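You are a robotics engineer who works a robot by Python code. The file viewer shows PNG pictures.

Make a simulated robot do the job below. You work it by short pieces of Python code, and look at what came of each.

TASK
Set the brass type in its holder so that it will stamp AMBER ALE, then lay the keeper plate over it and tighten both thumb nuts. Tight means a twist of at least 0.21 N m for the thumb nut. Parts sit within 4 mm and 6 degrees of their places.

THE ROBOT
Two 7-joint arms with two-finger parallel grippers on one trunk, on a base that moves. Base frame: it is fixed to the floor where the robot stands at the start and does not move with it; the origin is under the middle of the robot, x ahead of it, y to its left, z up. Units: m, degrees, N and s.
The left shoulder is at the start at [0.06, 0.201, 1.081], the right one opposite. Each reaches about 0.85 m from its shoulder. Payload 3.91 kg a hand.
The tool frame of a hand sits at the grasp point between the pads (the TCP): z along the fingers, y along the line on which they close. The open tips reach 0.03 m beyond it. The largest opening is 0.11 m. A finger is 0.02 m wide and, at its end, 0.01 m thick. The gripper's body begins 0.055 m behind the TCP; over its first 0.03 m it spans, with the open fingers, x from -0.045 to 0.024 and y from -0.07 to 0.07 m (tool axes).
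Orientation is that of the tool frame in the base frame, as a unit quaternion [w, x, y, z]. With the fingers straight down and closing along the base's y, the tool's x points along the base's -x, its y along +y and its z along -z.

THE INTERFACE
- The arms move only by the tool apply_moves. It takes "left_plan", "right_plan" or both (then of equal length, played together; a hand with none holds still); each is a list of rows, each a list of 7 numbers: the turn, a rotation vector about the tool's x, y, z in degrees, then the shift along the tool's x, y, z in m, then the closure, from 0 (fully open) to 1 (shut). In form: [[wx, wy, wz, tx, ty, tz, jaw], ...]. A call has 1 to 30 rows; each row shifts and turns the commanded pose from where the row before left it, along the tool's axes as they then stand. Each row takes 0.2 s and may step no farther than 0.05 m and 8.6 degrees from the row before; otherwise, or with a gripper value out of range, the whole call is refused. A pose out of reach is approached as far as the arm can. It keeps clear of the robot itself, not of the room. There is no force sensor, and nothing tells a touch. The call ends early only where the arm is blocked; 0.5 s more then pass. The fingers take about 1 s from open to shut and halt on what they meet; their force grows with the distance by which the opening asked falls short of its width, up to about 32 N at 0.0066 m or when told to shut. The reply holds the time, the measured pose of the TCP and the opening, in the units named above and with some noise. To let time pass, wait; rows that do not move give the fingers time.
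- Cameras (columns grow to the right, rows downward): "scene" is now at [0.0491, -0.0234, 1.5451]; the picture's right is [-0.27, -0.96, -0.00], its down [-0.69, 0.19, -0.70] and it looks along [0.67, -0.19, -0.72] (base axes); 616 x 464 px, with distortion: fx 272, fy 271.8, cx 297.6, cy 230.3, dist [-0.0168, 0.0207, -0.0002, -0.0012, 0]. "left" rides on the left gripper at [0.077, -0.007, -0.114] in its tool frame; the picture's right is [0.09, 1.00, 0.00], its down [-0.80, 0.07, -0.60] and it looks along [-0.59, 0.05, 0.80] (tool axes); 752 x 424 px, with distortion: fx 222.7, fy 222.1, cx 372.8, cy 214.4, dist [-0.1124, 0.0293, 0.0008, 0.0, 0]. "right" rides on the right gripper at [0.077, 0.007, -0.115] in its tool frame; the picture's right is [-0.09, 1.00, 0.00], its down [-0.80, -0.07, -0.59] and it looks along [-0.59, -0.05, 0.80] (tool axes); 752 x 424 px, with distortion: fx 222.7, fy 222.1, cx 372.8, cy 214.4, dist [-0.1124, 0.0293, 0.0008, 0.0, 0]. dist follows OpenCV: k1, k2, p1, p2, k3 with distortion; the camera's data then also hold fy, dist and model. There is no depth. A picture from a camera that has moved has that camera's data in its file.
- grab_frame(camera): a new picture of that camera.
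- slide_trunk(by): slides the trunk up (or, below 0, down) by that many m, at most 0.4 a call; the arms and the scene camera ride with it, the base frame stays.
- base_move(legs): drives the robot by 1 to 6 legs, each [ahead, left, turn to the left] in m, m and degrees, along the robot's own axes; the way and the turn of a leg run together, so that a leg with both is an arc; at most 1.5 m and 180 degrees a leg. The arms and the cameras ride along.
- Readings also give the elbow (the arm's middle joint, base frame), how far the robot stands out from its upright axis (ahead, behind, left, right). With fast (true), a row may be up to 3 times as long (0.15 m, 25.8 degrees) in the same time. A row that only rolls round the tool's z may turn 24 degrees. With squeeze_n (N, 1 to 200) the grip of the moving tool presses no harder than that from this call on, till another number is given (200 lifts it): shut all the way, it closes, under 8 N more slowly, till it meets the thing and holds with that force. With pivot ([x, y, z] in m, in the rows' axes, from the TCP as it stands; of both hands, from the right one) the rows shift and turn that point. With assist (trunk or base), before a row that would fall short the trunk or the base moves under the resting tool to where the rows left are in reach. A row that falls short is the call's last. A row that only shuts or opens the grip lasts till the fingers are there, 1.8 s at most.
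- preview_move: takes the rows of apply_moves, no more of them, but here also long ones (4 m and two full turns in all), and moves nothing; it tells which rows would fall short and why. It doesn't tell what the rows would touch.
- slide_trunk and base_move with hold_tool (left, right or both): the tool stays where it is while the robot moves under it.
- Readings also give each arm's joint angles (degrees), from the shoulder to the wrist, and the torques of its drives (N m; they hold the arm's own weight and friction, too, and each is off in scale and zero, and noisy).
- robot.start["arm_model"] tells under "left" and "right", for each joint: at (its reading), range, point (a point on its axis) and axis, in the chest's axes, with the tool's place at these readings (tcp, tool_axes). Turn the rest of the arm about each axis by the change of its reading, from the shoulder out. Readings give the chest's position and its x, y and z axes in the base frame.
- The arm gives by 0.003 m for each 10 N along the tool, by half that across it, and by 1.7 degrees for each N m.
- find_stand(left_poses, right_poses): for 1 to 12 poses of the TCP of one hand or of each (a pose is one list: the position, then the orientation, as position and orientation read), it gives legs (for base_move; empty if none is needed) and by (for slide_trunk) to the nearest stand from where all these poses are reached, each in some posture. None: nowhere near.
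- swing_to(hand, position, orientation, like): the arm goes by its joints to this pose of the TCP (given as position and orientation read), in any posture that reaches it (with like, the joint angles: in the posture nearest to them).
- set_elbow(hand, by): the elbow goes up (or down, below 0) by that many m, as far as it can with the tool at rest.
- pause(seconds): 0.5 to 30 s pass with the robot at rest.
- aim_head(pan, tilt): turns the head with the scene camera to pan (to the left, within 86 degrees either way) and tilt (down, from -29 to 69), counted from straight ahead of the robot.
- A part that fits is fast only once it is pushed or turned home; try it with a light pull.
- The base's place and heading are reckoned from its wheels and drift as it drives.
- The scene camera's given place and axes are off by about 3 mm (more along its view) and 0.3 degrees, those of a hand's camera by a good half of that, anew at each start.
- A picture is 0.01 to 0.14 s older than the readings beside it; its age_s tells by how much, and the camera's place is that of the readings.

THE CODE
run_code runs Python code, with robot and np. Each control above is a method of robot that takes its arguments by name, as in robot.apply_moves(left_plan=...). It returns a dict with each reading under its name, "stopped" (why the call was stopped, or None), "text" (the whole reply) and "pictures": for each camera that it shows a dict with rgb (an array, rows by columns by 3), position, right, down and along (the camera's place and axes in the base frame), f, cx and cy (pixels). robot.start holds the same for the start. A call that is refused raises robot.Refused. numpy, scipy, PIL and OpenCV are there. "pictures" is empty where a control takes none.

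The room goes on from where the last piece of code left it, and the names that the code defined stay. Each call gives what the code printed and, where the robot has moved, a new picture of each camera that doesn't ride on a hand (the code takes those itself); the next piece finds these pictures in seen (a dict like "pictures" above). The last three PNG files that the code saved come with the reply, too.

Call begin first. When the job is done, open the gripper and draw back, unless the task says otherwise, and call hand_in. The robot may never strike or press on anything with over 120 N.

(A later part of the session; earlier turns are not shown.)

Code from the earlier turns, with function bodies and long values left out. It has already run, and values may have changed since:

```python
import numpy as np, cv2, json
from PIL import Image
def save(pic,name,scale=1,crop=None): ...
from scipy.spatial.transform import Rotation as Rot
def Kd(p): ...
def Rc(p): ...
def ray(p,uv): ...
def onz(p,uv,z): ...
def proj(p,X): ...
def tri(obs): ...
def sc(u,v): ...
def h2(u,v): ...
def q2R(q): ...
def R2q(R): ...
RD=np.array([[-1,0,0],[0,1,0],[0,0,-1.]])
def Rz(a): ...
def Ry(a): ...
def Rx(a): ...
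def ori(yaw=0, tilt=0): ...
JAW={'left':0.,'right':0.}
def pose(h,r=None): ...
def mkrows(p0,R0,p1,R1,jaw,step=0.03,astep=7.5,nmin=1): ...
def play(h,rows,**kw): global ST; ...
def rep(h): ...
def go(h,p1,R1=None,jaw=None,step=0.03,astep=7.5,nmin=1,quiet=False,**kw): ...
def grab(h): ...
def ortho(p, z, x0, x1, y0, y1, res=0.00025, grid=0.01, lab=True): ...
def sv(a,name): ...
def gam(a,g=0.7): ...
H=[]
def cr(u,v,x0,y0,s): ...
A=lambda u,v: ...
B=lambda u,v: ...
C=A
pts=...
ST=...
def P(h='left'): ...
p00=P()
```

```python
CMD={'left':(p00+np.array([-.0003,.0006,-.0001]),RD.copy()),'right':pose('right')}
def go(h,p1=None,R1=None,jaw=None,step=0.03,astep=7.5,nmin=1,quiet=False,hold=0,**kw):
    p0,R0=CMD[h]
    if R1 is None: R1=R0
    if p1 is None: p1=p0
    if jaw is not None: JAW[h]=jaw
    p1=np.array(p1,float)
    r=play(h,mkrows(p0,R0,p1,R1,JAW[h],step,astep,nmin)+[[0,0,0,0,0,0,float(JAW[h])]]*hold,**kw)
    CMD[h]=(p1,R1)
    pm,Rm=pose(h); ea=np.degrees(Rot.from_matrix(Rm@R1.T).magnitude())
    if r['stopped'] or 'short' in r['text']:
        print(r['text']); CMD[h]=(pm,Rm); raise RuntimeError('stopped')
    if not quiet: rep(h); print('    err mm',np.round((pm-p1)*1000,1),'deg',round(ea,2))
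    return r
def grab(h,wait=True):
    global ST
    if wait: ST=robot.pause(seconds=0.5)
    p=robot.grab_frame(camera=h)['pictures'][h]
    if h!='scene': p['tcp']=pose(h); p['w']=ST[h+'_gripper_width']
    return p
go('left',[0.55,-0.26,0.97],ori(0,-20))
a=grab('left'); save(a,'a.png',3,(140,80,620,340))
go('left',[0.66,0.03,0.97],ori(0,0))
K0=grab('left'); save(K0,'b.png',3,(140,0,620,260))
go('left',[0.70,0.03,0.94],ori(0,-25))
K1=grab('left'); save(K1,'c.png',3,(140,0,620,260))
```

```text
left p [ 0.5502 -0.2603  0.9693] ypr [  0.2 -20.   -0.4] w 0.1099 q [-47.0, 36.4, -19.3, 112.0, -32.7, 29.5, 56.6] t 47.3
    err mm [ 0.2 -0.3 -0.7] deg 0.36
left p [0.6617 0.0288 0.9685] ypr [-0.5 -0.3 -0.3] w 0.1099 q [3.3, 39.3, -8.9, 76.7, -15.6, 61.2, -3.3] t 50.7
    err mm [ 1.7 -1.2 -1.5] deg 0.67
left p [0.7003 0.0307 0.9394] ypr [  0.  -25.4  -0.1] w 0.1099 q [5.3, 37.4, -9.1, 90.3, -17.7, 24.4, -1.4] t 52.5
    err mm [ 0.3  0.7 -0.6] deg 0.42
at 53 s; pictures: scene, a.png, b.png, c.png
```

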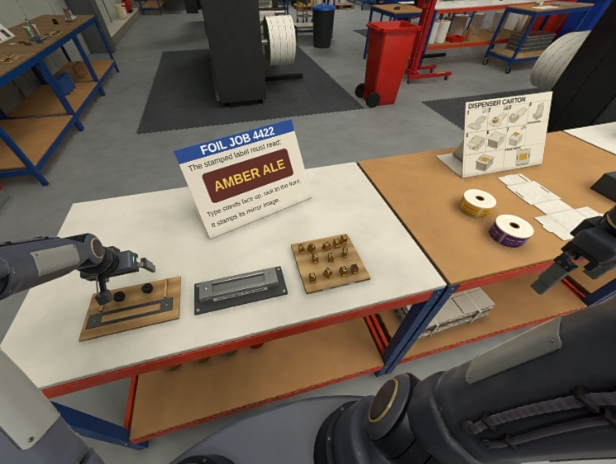

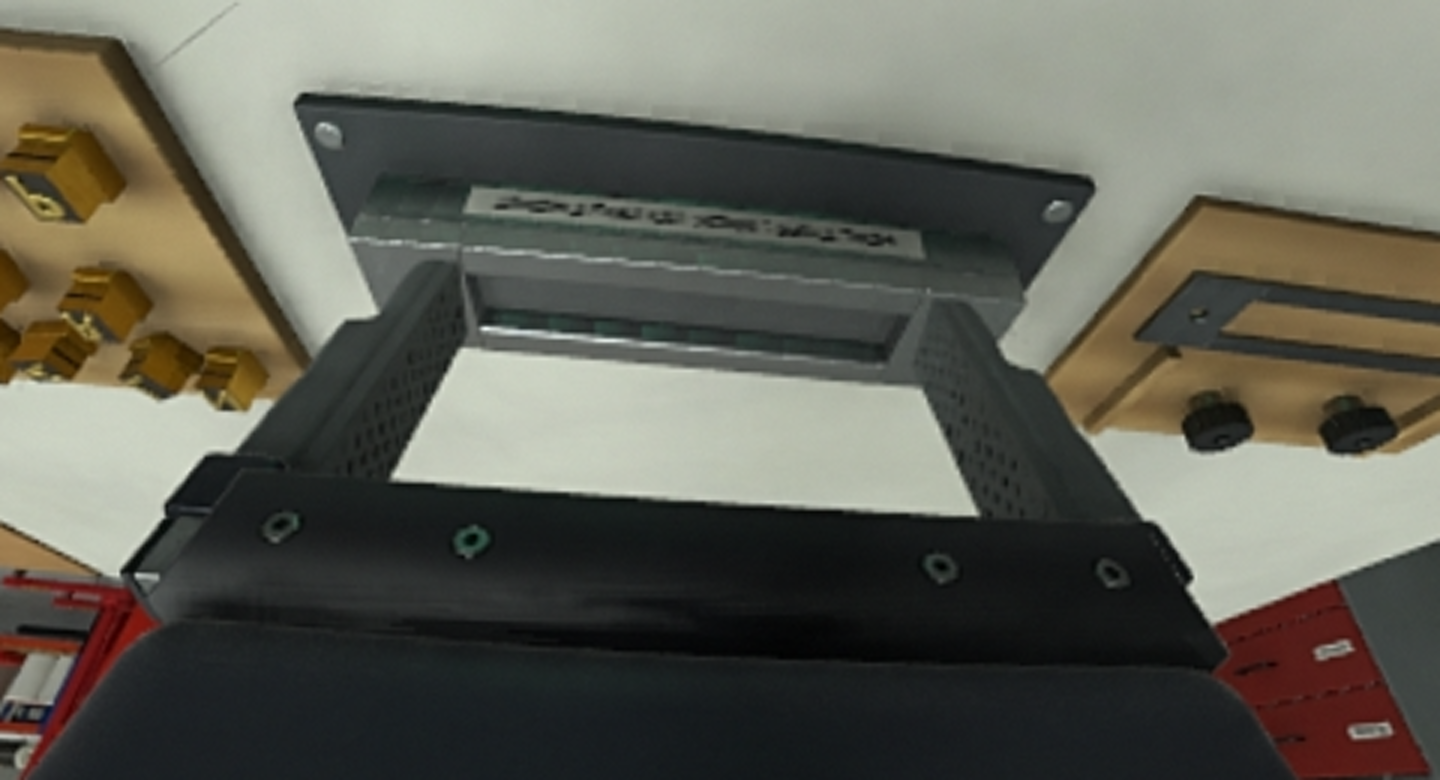

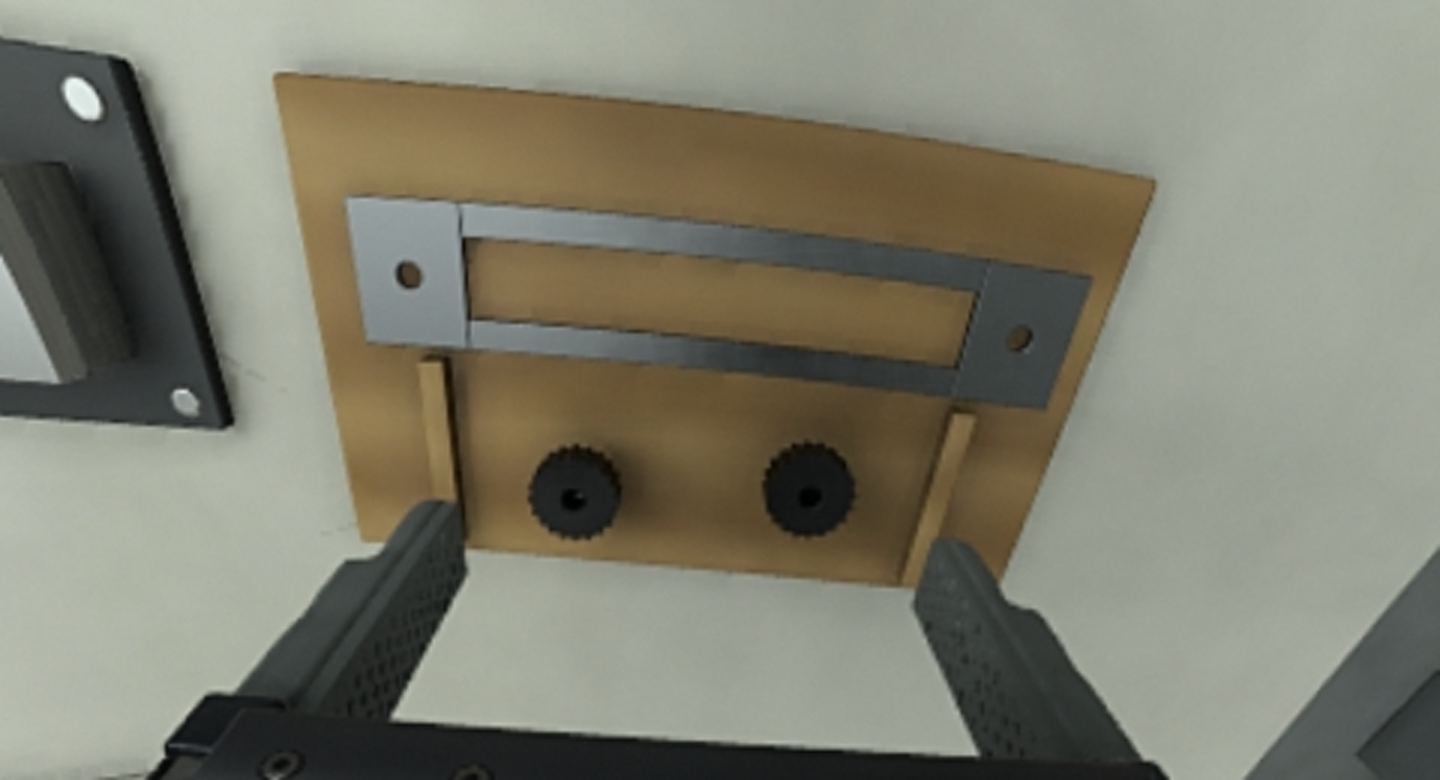

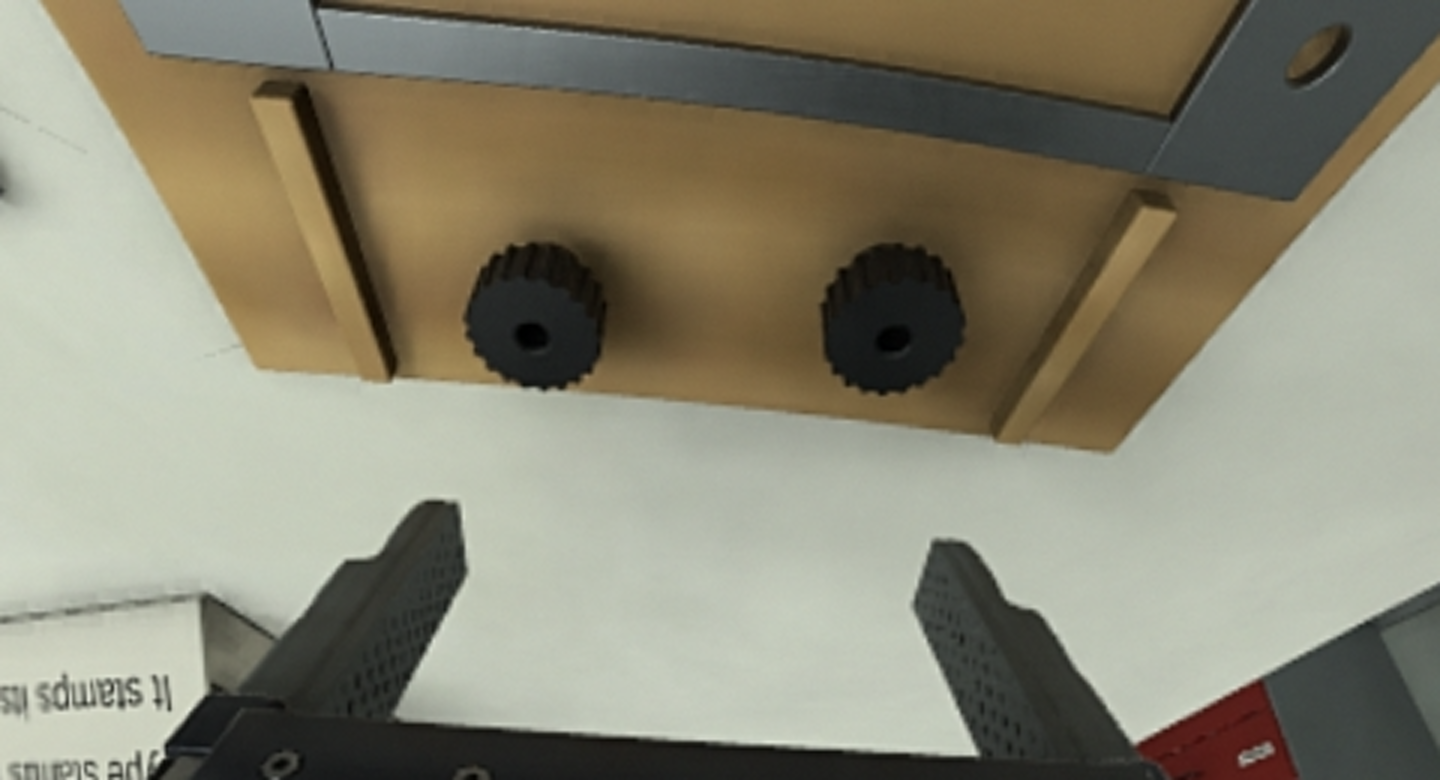

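```python
go('left',[0.66,0.03,1.0],ori(0,-25),quiet=True)
go('left',[0.60,-0.26,1.0],ori(0,-25),quiet=True)
go('left',[0.60,-0.26,0.955],ori(0,-45))
a=grab('left'); Image.fromarray(cv2.resize(a['rgb'][:220,160:600][::-1,::-1],None,fx=3,fy=3,interpolation=cv2.INTER_CUBIC)).save('a.png')
go('left',[0.60,-0.20,1.02],ori(0,0))
ST=robot.base_move(legs=[[0,-0.28,0]]); print(ST['text'])
```

```text
left p [ 0.6001 -0.2611  0.9564] ypr [  0.6 -45.3  -0.9] w 0.1099 q [-76.5, 64.0, -59.5, 118.3, -38.7, -10.3, 82.2] t 57.5
    err mm [ 0.1 -1.1  1.4] deg 0.68
left p [ 0.6016 -0.2     1.0199] ypr [-0.1 -0.2 -0.1] w 0.1099 q [-22.7, 36.4, -3.7, 88.1, -18.7, 63.5, 29.0] t 60.2
    err mm [ 1.6  0.  -0.1] deg 0.28
time_s: 62.5
left_position: [0.5998, -0.4857, 1.0202]
left_orientation: [0.002, 0.002, 1.0, 0.0]
left_gripper_width: 0.1099
left_joint angles: [-22.7, 36.4, -3.7, 88.1, -18.7, 63.5, 29.0]
left_joint torques: [-4.68, -11.66, 1.73, -5.93, -0.03, 0.1, -0.01]
left_elbow: [0.356, -0.3489, 1.3635]
right_position: [0.2902, -1.1353, 1.1519]
right_orientation: [-0.001, 0.001, 1.0, 0.002]
right_gripper_width: 0.1102
right_joint angles: [49.8, -5.5, -12.6, 86.4, -10.4, 81.2, -62.5]
right_joint torques: [-0.7, -8.45, 1.07, -5.83, -0.02, 0.03, -0.06]
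right_elbow: [0.147, -0.8619, 1.4085]
trunk travel left (down, up): [-0.525, 0.065]
robot x, y, heading: [0.1064, -0.5641, -0.0]
stands out: [0.543, 0.287, 0.292, 0.638]
chest position: [0.1103, -0.5706, 1.08]
chest axes: [[1.0, -0.0023, -0.0013], [0.0023, 1.0, 0.0012], [0.0013, -0.0012, 1.0]]
head pan, tilt: [-15.6, 45.9]
at 63 s; pictures: scene, a.png
```

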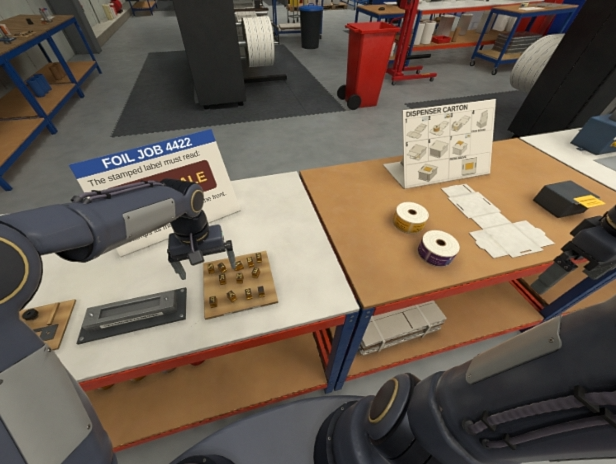

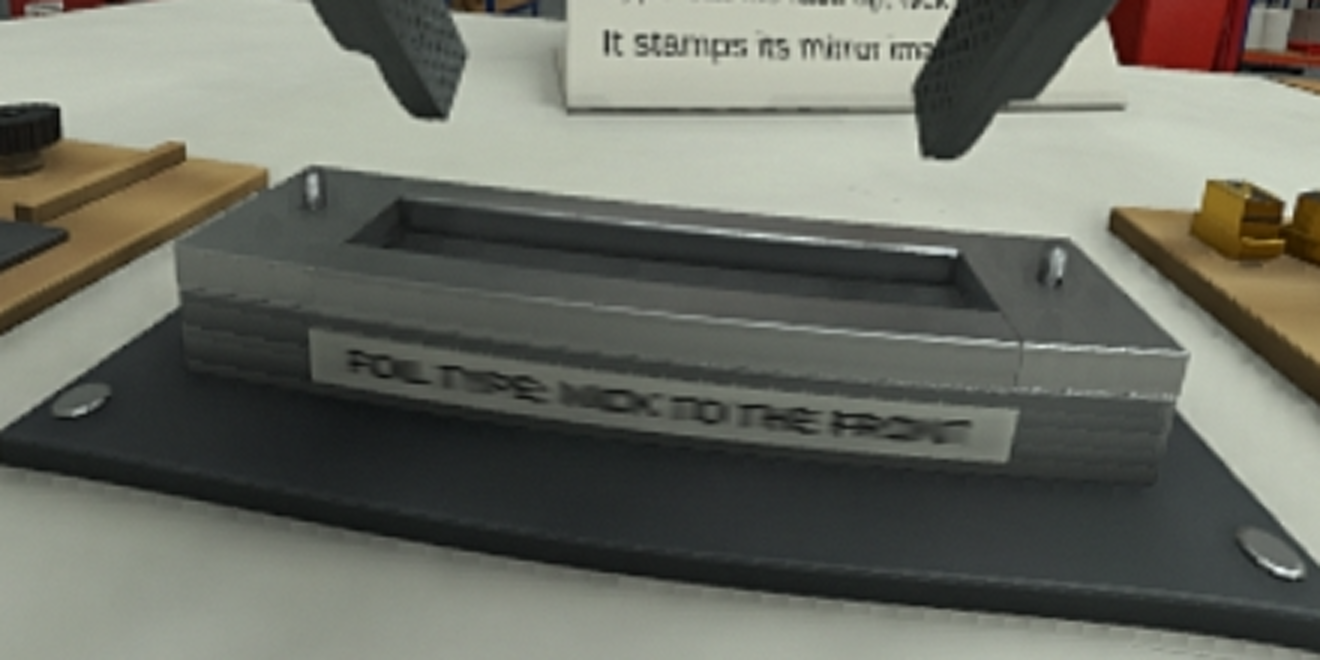

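```python
pm,Rm=pose('left'); CMD['left']=(pm-np.array([.0016,0,0]),Rz(-0.2)@RD)
CMD['right']=pose('right')
T=[]
for p,o in (([0.66,-0.53,0.96],ori(0,0)),([0.72,-0.53,0.96],ori(0,0)),([0.72,-0.58,0.96],ori(0,0)),([0.72,-0.48,0.96],ori(0,0))):
    go('left',p,o); T.append(grab('left'))
Image.fromarray(cv2.resize(T[0]['rgb'][:250,160:600][::-1,::-1],None,fx=3,fy=3,interpolation=cv2.INTER_CUBIC)).save('a.png')
Image.fromarray(cv2.resize(T[1]['rgb'][:250,160:600][::-1,::-1],None,fx=3,fy=3,interpolation=cv2.INTER_CUBIC)).save('b.png')
sv(ortho(T[1],0.895,0.55,0.76,-0.65,-0.42,0.0002),'c.png')
```

```text
left p [ 0.6629 -0.528   0.9581] ypr [-0.2 -0.2  0. ] w 0.1099 q [-21.9, 52.8, -3.5, 72.6, -18.1, 62.6, 29.0] t 63.9
    err mm [ 2.9  2.  -1.9] deg 0.32
left p [ 0.7238 -0.5296  0.9601] ypr [-0.2 -0.2  0. ] w 0.1099 q [-19.4, 62.1, -3.1, 53.4, -17.3, 71.4, 24.2] t 65.9
    err mm [3.8 0.4 0.1] deg 0.32
left p [ 0.7217 -0.5799  0.9601] ypr [-0.2 -0.1  0. ] w 0.1099 q [-23.4, 66.9, -2.8, 46.7, -16.6, 74.6, 27.6] t 67.3
    err mm [1.7 0.1 0.1] deg 0.26
left p [ 0.723  -0.4805  0.9609] ypr [-0.5 -0.1 -0.1] w 0.1099 q [-15.3, 58.0, -3.8, 58.1, -17.4, 69.2, 19.9] t 69.0
    err mm [ 3.  -0.5  0.9] deg 0.49
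at 69 s; pictures: scene, a.png, b.png, c.png
```

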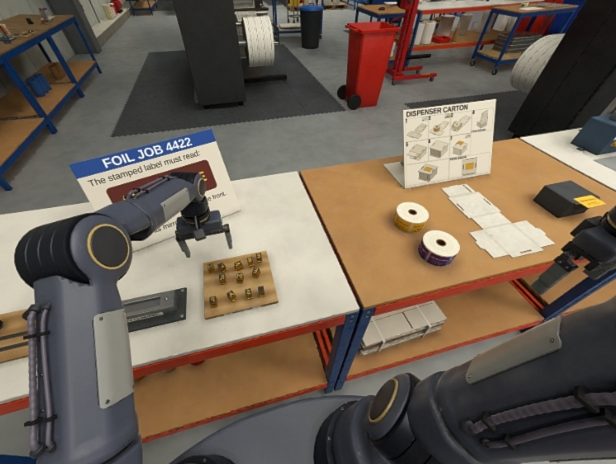

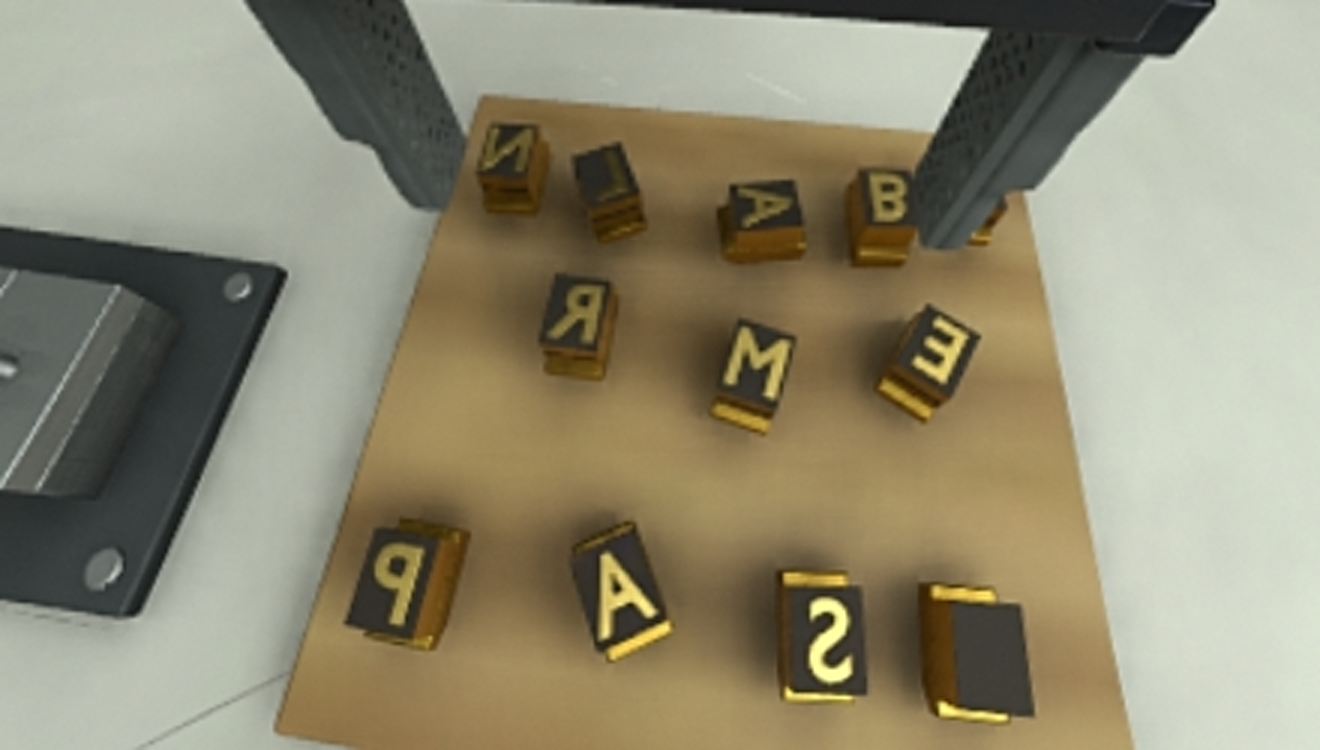

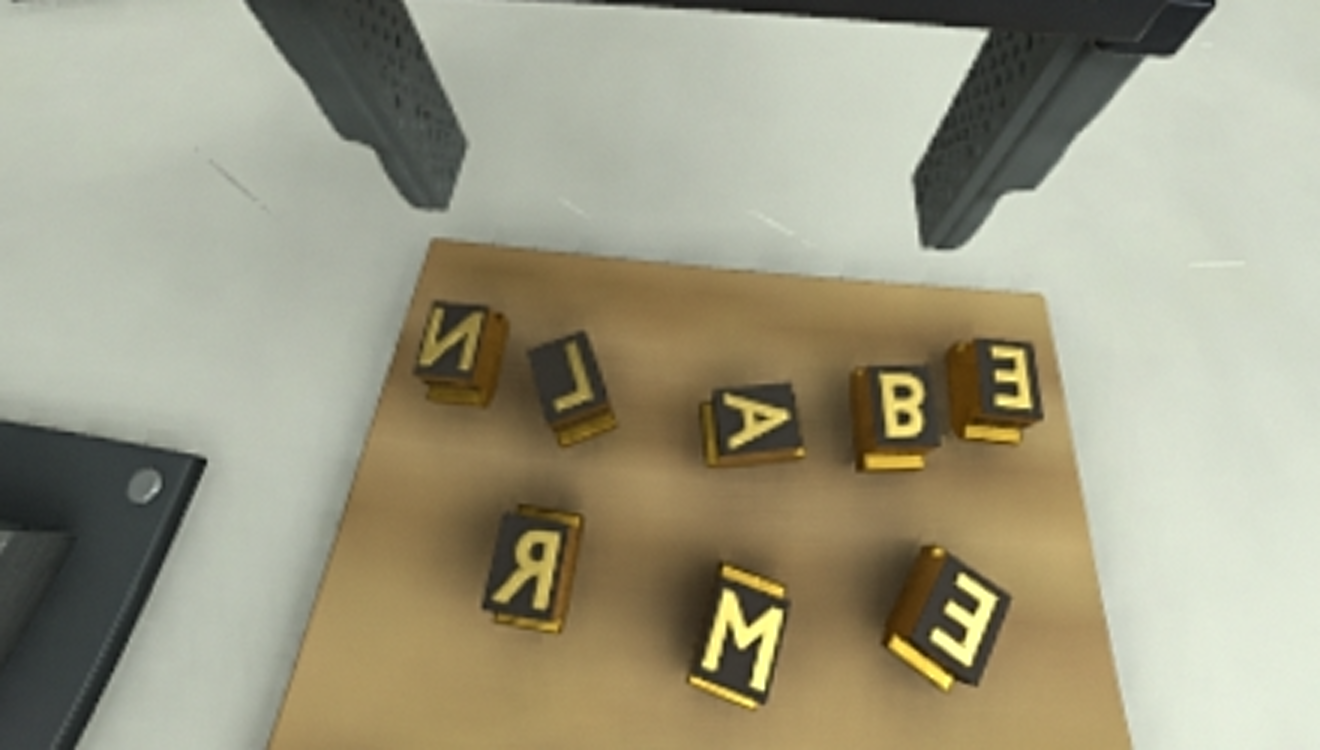

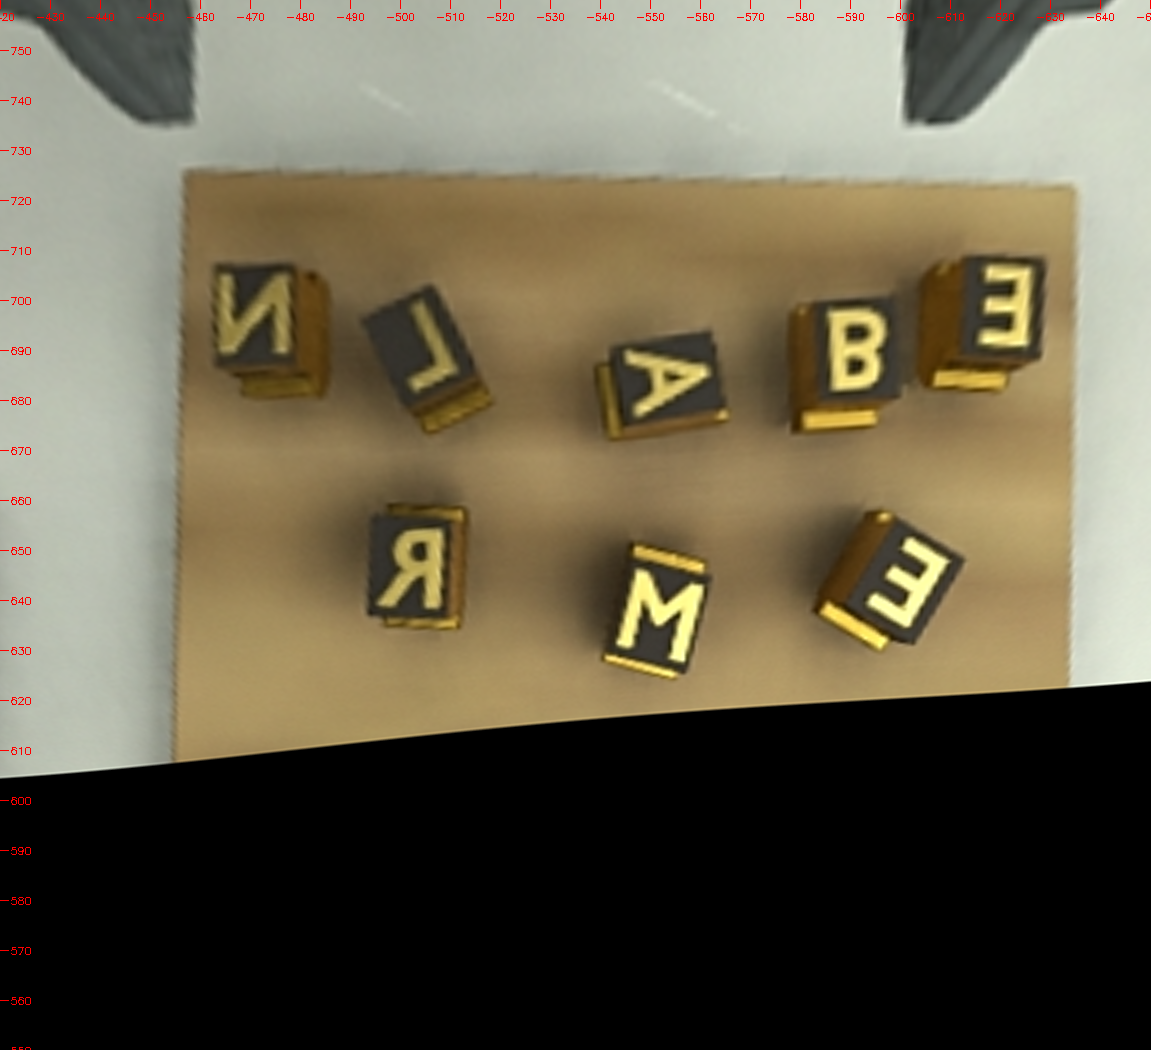

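```python
CMD['left']=(CMD['left'][0]+np.array([.0027,.0003,0]),Rz(-0.3)@RD)
def up(p,name,box=(160,0,600,250),s=3,g=0.8):
    a=p['rgb'][box[1]:box[3],box[0]:box[2]][::-1,::-1]
    Image.fromarray(gam(cv2.resize(a,None,fx=s,fy=s,interpolation=cv2.INTER_CUBIC),g)).save(name)
go('left',[0.64,-0.54,0.98],ori(0,0),quiet=True)
go('left',[0.60,-0.54,0.95],ori(0,-40)); T.append(grab('left')); up(T[-1],'a.png')
go('left',[0.67,-0.55,0.95],ori(0,-40)); T.append(grab('left')); up(T[-1],'b.png')
go('left',[0.72,-0.57,0.95],ori(0,-40)); T.append(grab('left')); up(T[-1],'c.png')
```

```text
left p [ 0.6004 -0.5413  0.9483] ypr [  0.5 -40.3  -0.3] w 0.1099 q [-69.7, 57.0, -52.0, 116.2, -43.0, -2.9, 79.8] t 72.3
    err mm [ 0.4 -1.3 -1.7] deg 0.5
left p [ 0.6696 -0.5492  0.9507] ypr [  0.4 -40.2  -0. ] w 0.1099 q [-55.3, 55.9, -40.8, 101.8, -45.0, 6.0, 74.2] t 73.8
    err mm [-0.4  0.8  0.7] deg 0.43
left p [ 0.7205 -0.5697  0.9494] ypr [  0.4 -40.1  -0. ] w 0.1099 q [-44.5, 57.5, -29.2, 88.9, -48.9, 14.9, 72.1] t 75.1
    err mm [ 0.5  0.3 -0.6] deg 0.39
at 76 s; pictures: scene, a.png, b.png, c.png
```

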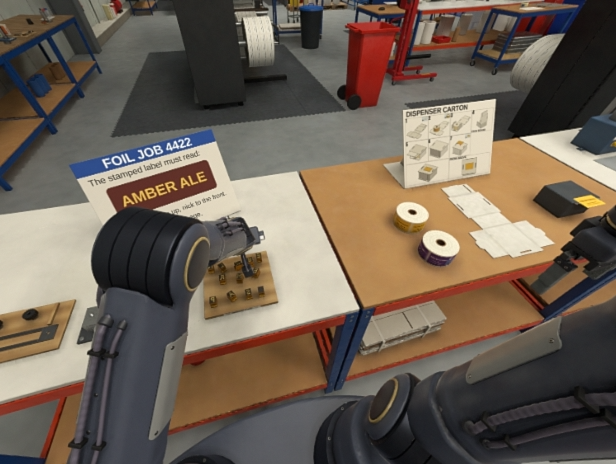

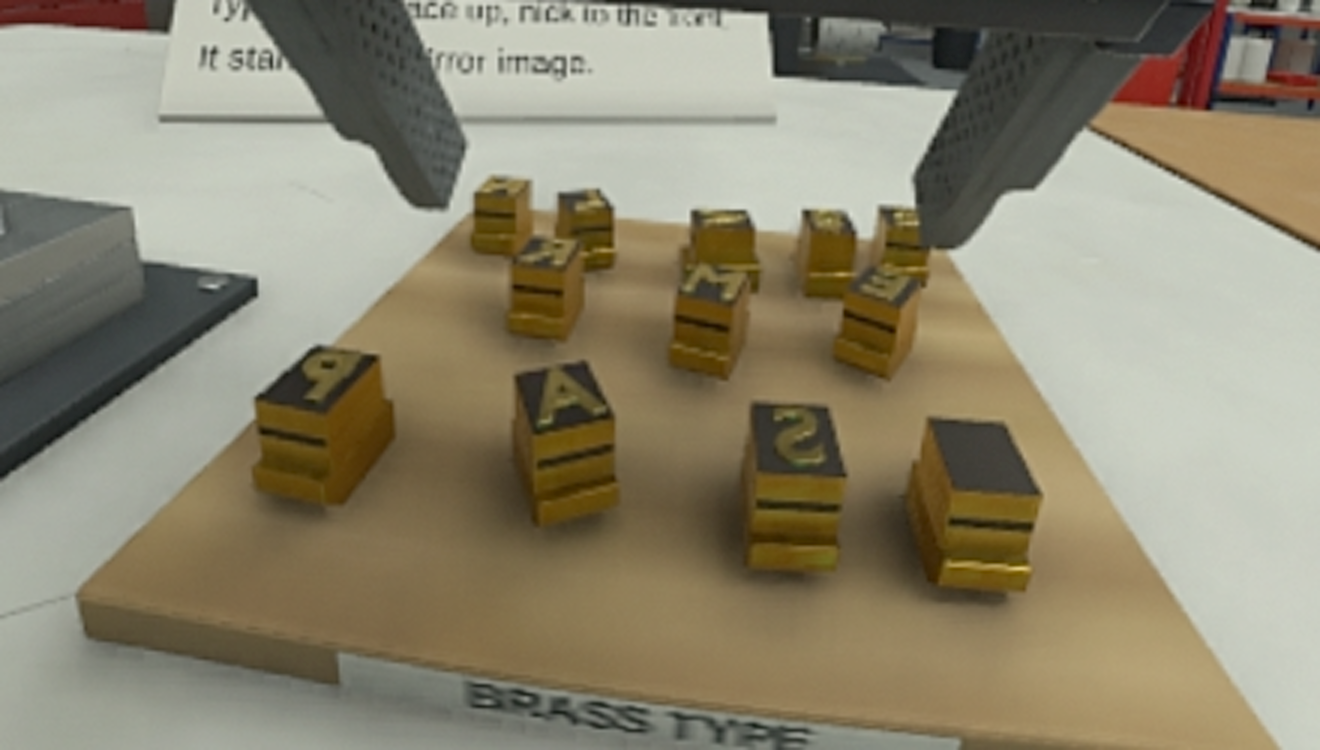

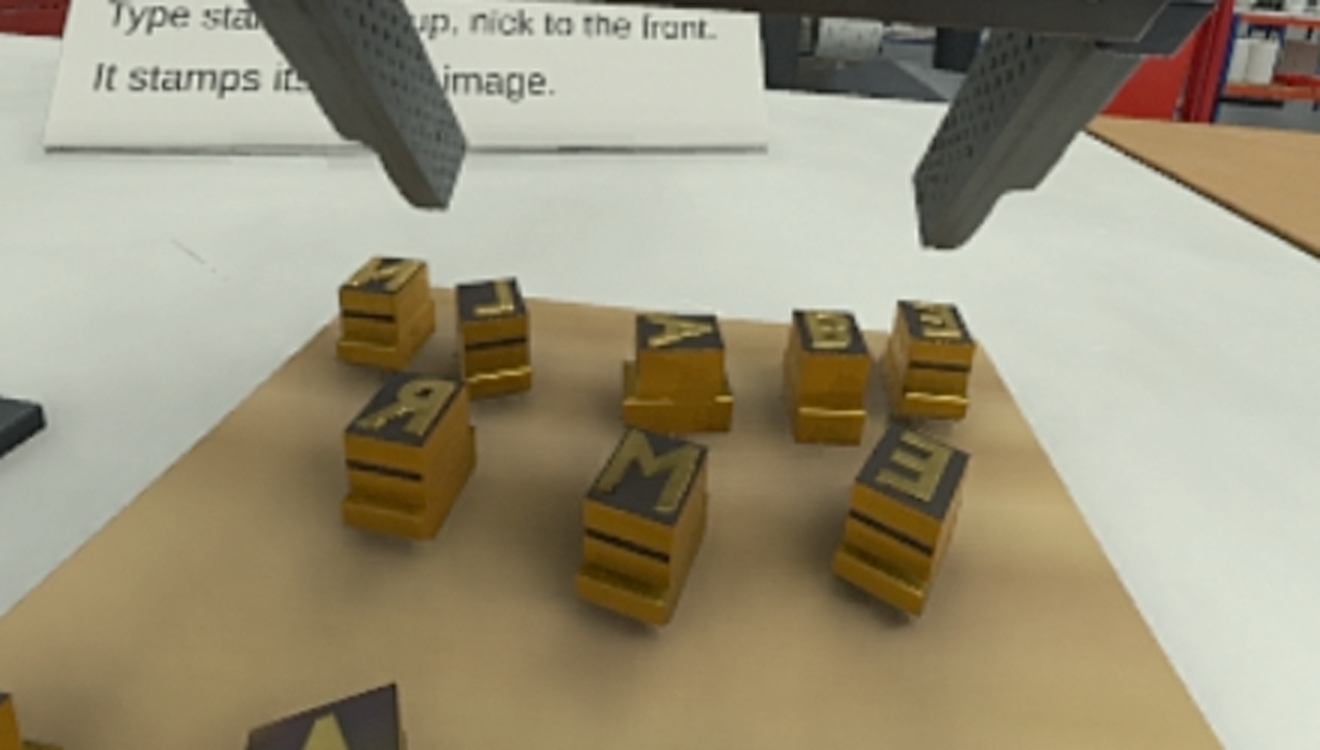

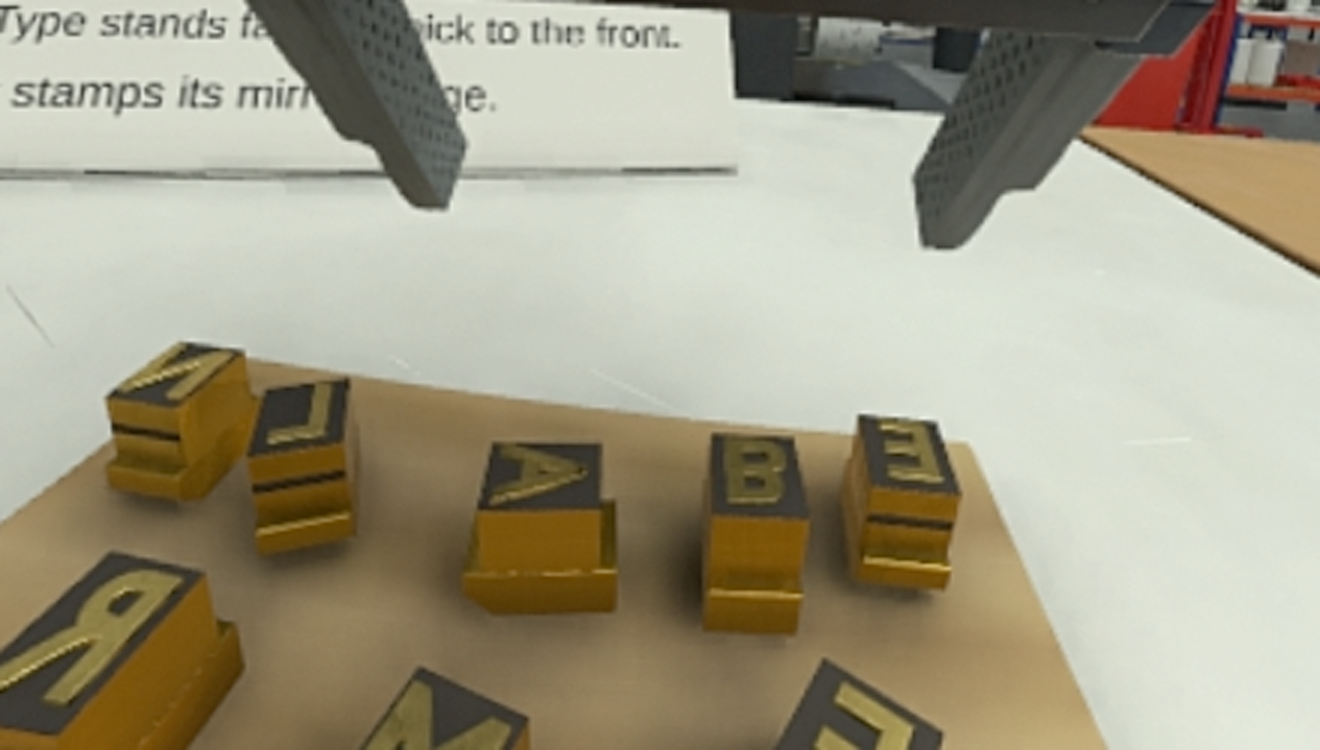

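```python
go('left',[0.66,-0.55,0.97],ori(0,0),quiet=True)
for p,o in (([0.64,-0.50,0.955],ori(90,0)),([0.64,-0.56,0.955],ori(90,0)),([0.60,-0.54,0.955],ori(135,0)),([0.68,-0.52,0.955],ori(45,0)),([0.68,-0.58,0.955],ori(-45,0)),([0.64,-0.59,0.955],ori(-90,0)),([0.64,-0.54,0.955],ori(-90,0)),([0.60,-0.57,0.955],ori(-130,0))):
    go('left',p,o); T.append(grab('left'))
up(T[7],'a.png'); up(T[12],'b.png')
```

```text
left p [ 0.6402 -0.5009  0.9551] ypr [90.2 -0.1 -0.2] w 0.1099 q [-30.0, 49.4, -19.5, 81.5, -5.6, 56.3, 110.0] t 81.2
    err mm [ 0.2 -0.9  0.1] deg 0.3
left p [ 0.6412 -0.56    0.9531] ypr [90.2 -0.2 -0.2] w 0.1099 q [-34.7, 54.6, -18.7, 75.6, -4.1, 59.0, 115.3] t 82.6
    err mm [ 1.2  0.  -1.9] deg 0.28
left p [ 0.6004 -0.5406  0.9536] ypr [135.6   0.1   0.1] w 0.1099 q [-42.6, 50.3, -29.4, 87.6, 4.7, 53.6, 154.0] t 84.6
    err mm [ 0.4 -0.6 -1.4] deg 0.61
left p [ 0.6794 -0.5201  0.9545] ypr [45.2 -0.1 -0. ] w 0.1099 q [-22.9, 55.0, -8.3, 68.7, -13.9, 63.3, 70.0] t 87.9
    err mm [-0.6 -0.1 -0.5] deg 0.21
left p [ 0.6801 -0.5807  0.9536] ypr [-44.8  -0.3   0.4] w 0.1099 q [-18.2, 60.5, 11.5, 62.4, -30.5, 69.1, -6.2] t 91.3
    err mm [ 0.1 -0.7 -1.4] deg 0.56
left p [ 0.6399 -0.5918  0.9541] ypr [-89.8  -0.    0.2] w 0.1099 q [-15.6, 57.3, 19.6, 72.3, -37.4, 67.3, -42.2] t 93.4
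    err mm [-0.1 -1.8 -0.9] deg 0.29
left p [ 0.6402 -0.5402  0.9546] ypr [-89.8  -0.    0.2] w 0.1099 q [-9.5, 52.8, 20.6, 78.1, -38.7, 65.6, -45.2] t 94.7
    err mm [ 0.2 -0.2 -0.4] deg 0.23
left p [ 0.6004 -0.5708  0.954 ] ypr [-130.     0.2    0.4] w 0.1099 q [-9.1, 52.5, 28.2, 84.9, -44.5, 65.4, -74.8] t 96.7
    err mm [ 0.4 -0.8 -1. ] deg 0.42
at 97 s; pictures: scene, a.png, b.png
```

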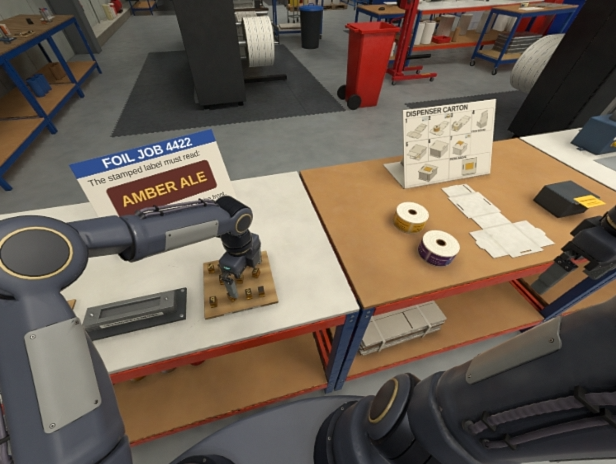

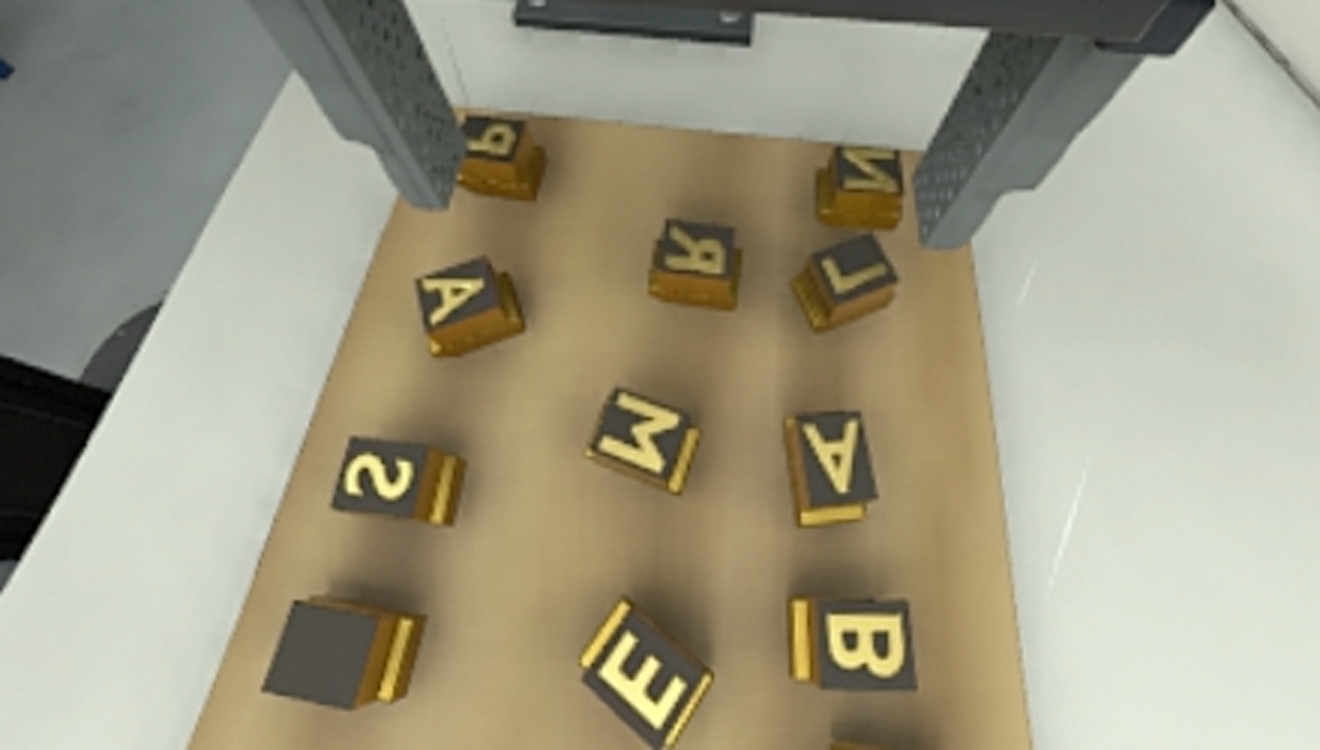

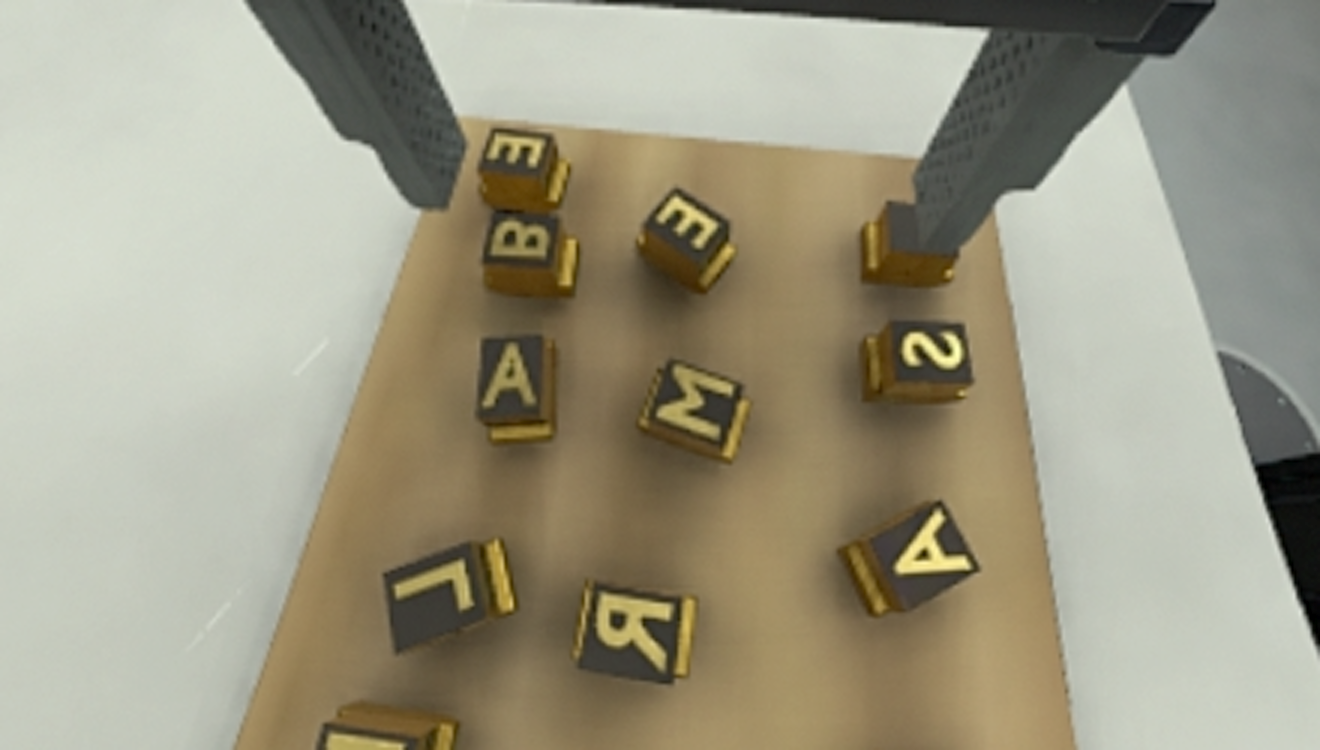

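```python
from scipy.optimize import least_squares
from scipy import ndimage as ndi
# nominal mount
ts=[];rs=[]
for p in T:
    pt,Rt=p['tcp']; ts.append(Rt.T@(p['position']-pt)); rs.append(Rt.T@Rc(p))
T_N=np.mean(ts,0); R_N=Rot.from_matrix(rs).mean().as_matrix()
print(T_N,np.std(ts,0),R_N, np.degrees((Rot.from_matrix(rs)*Rot.from_matrix(R_N).inv()).magnitude()).round(2))
def toolpose(p):
    p=p.get('raw',p)
    Rt=Rc(p)@R_N.T
    return p['position']-Rt@T_N,Rt
def corr(p,c,d=None):
    p=p.get('raw',p)
    pt,Rt=toolpose(p)
    if d is not None:
        pt=pt+d[:3]; Rt=Rot.from_rotvec(d[3:]).as_matrix()@Rt
    R=Rt@Rot.from_rotvec(c[3:6]).as_matrix()@R_N
    q=dict(p); q['raw']=p; q['position']=pt+Rt@(T_N+c[:3]); q['right'],q['down'],q['along']=R.T
    return q
def patch(p,c,yaw,half=(0.012,0.012),res=0.0002,ch=None):
    a=np.arange(half[0],-half[0]-1e-9,-res); b=np.arange(half[1],-half[1]-1e-9,-res)
    Bm,Am=np.meshgrid(b,a)
    X=np.c_[Am.ravel(),Bm.ravel(),np.zeros(Am.size)]@Rz(yaw).T+c
    uv=proj(p,X).reshape(*Am.shape,2).astype(np.float32)
    return cv2.remap(p['rgb'],uv[...,0],uv[...,1],cv2.INTER_CUBIC)
U=lambda u,v:(600-1-((u+.5)/3-.5),250-1-((v+.5)/3-.5))
ini={'N':((508,148),(452,340),0),'L':((604,172),(568,375),25),'A2':((765,204),(757,418),-82),'B':((888,195),(902,406),182),'R':((578,311),(530,565),-2),'M':((758,361),(745,643),-16),'E1':((940,346),(960,620),-36)}
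TY={}
for k,(a,b,yw) in ini.items():
    X,e=tri([(T[0],U(*a)),(T[1],U(*b))]); print(k,X,e); TY[k]=[X,yw]
zt=np.mean([v[0][2] for v in TY.values()])
for k,a,yw,i in (('P',(395,583),-3,0),('A1',(622,595),28,0),('S',(829,640),2,0),('sp',(993,658),3,0),('E2',(1009,380),-3,1)):
    TY[k]=[onz(T[i],U(*a),zt),yw]
for k in TY: TY[k][0][2]=zt
def sheet(views,keys,name,**kw):
    sv(np.vstack([np.hstack([patch(p,TY[k][0],TY[k][1],half=(0.014,0.012),res=0.00025) for p in views]) for k in keys]),name)
sheet(T,list(TY),'a.png')
```

```text
[ 0.0757 -0.007  -0.1146] [0.0018 0.0017 0.0012] [[ 0.0885 -0.801  -0.5921]
 [ 0.9961  0.0714  0.0524]
 [ 0.0003 -0.5944  0.8042]] [0.08 0.1  0.12 0.17 0.05 0.14 0.15 0.19 0.12 0.12 0.21 0.12 0.14 0.06 0.12]
N [ 0.6938 -0.4751  0.9063] [array([-0.2, -0.1]), array([0.2, 0.1])]
L [ 0.6885 -0.5055  0.9056] [array([-0.6, -0.1]), array([0.8, 0.1])]
A2 [ 0.6826 -0.5526  0.9043] [array([-0.2, -0. ]), array([0.3, 0. ])]
B [ 0.6873 -0.5877  0.9061] [array([ 0.1, -0. ]), array([-0.1, -0. ])]
R [ 0.6469 -0.5042  0.9036] [array([-0.2, -0. ]), array([0.2, 0. ])]
M [ 0.6369 -0.5512  0.9069] [array([-0.3, -0. ]), array([0.3, 0. ])]
E1 [ 0.6435 -0.5966  0.9072] [array([ 0.5, -0. ]), array([-0.7, -0.1])]
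at 97 s; pictures: a.png
```

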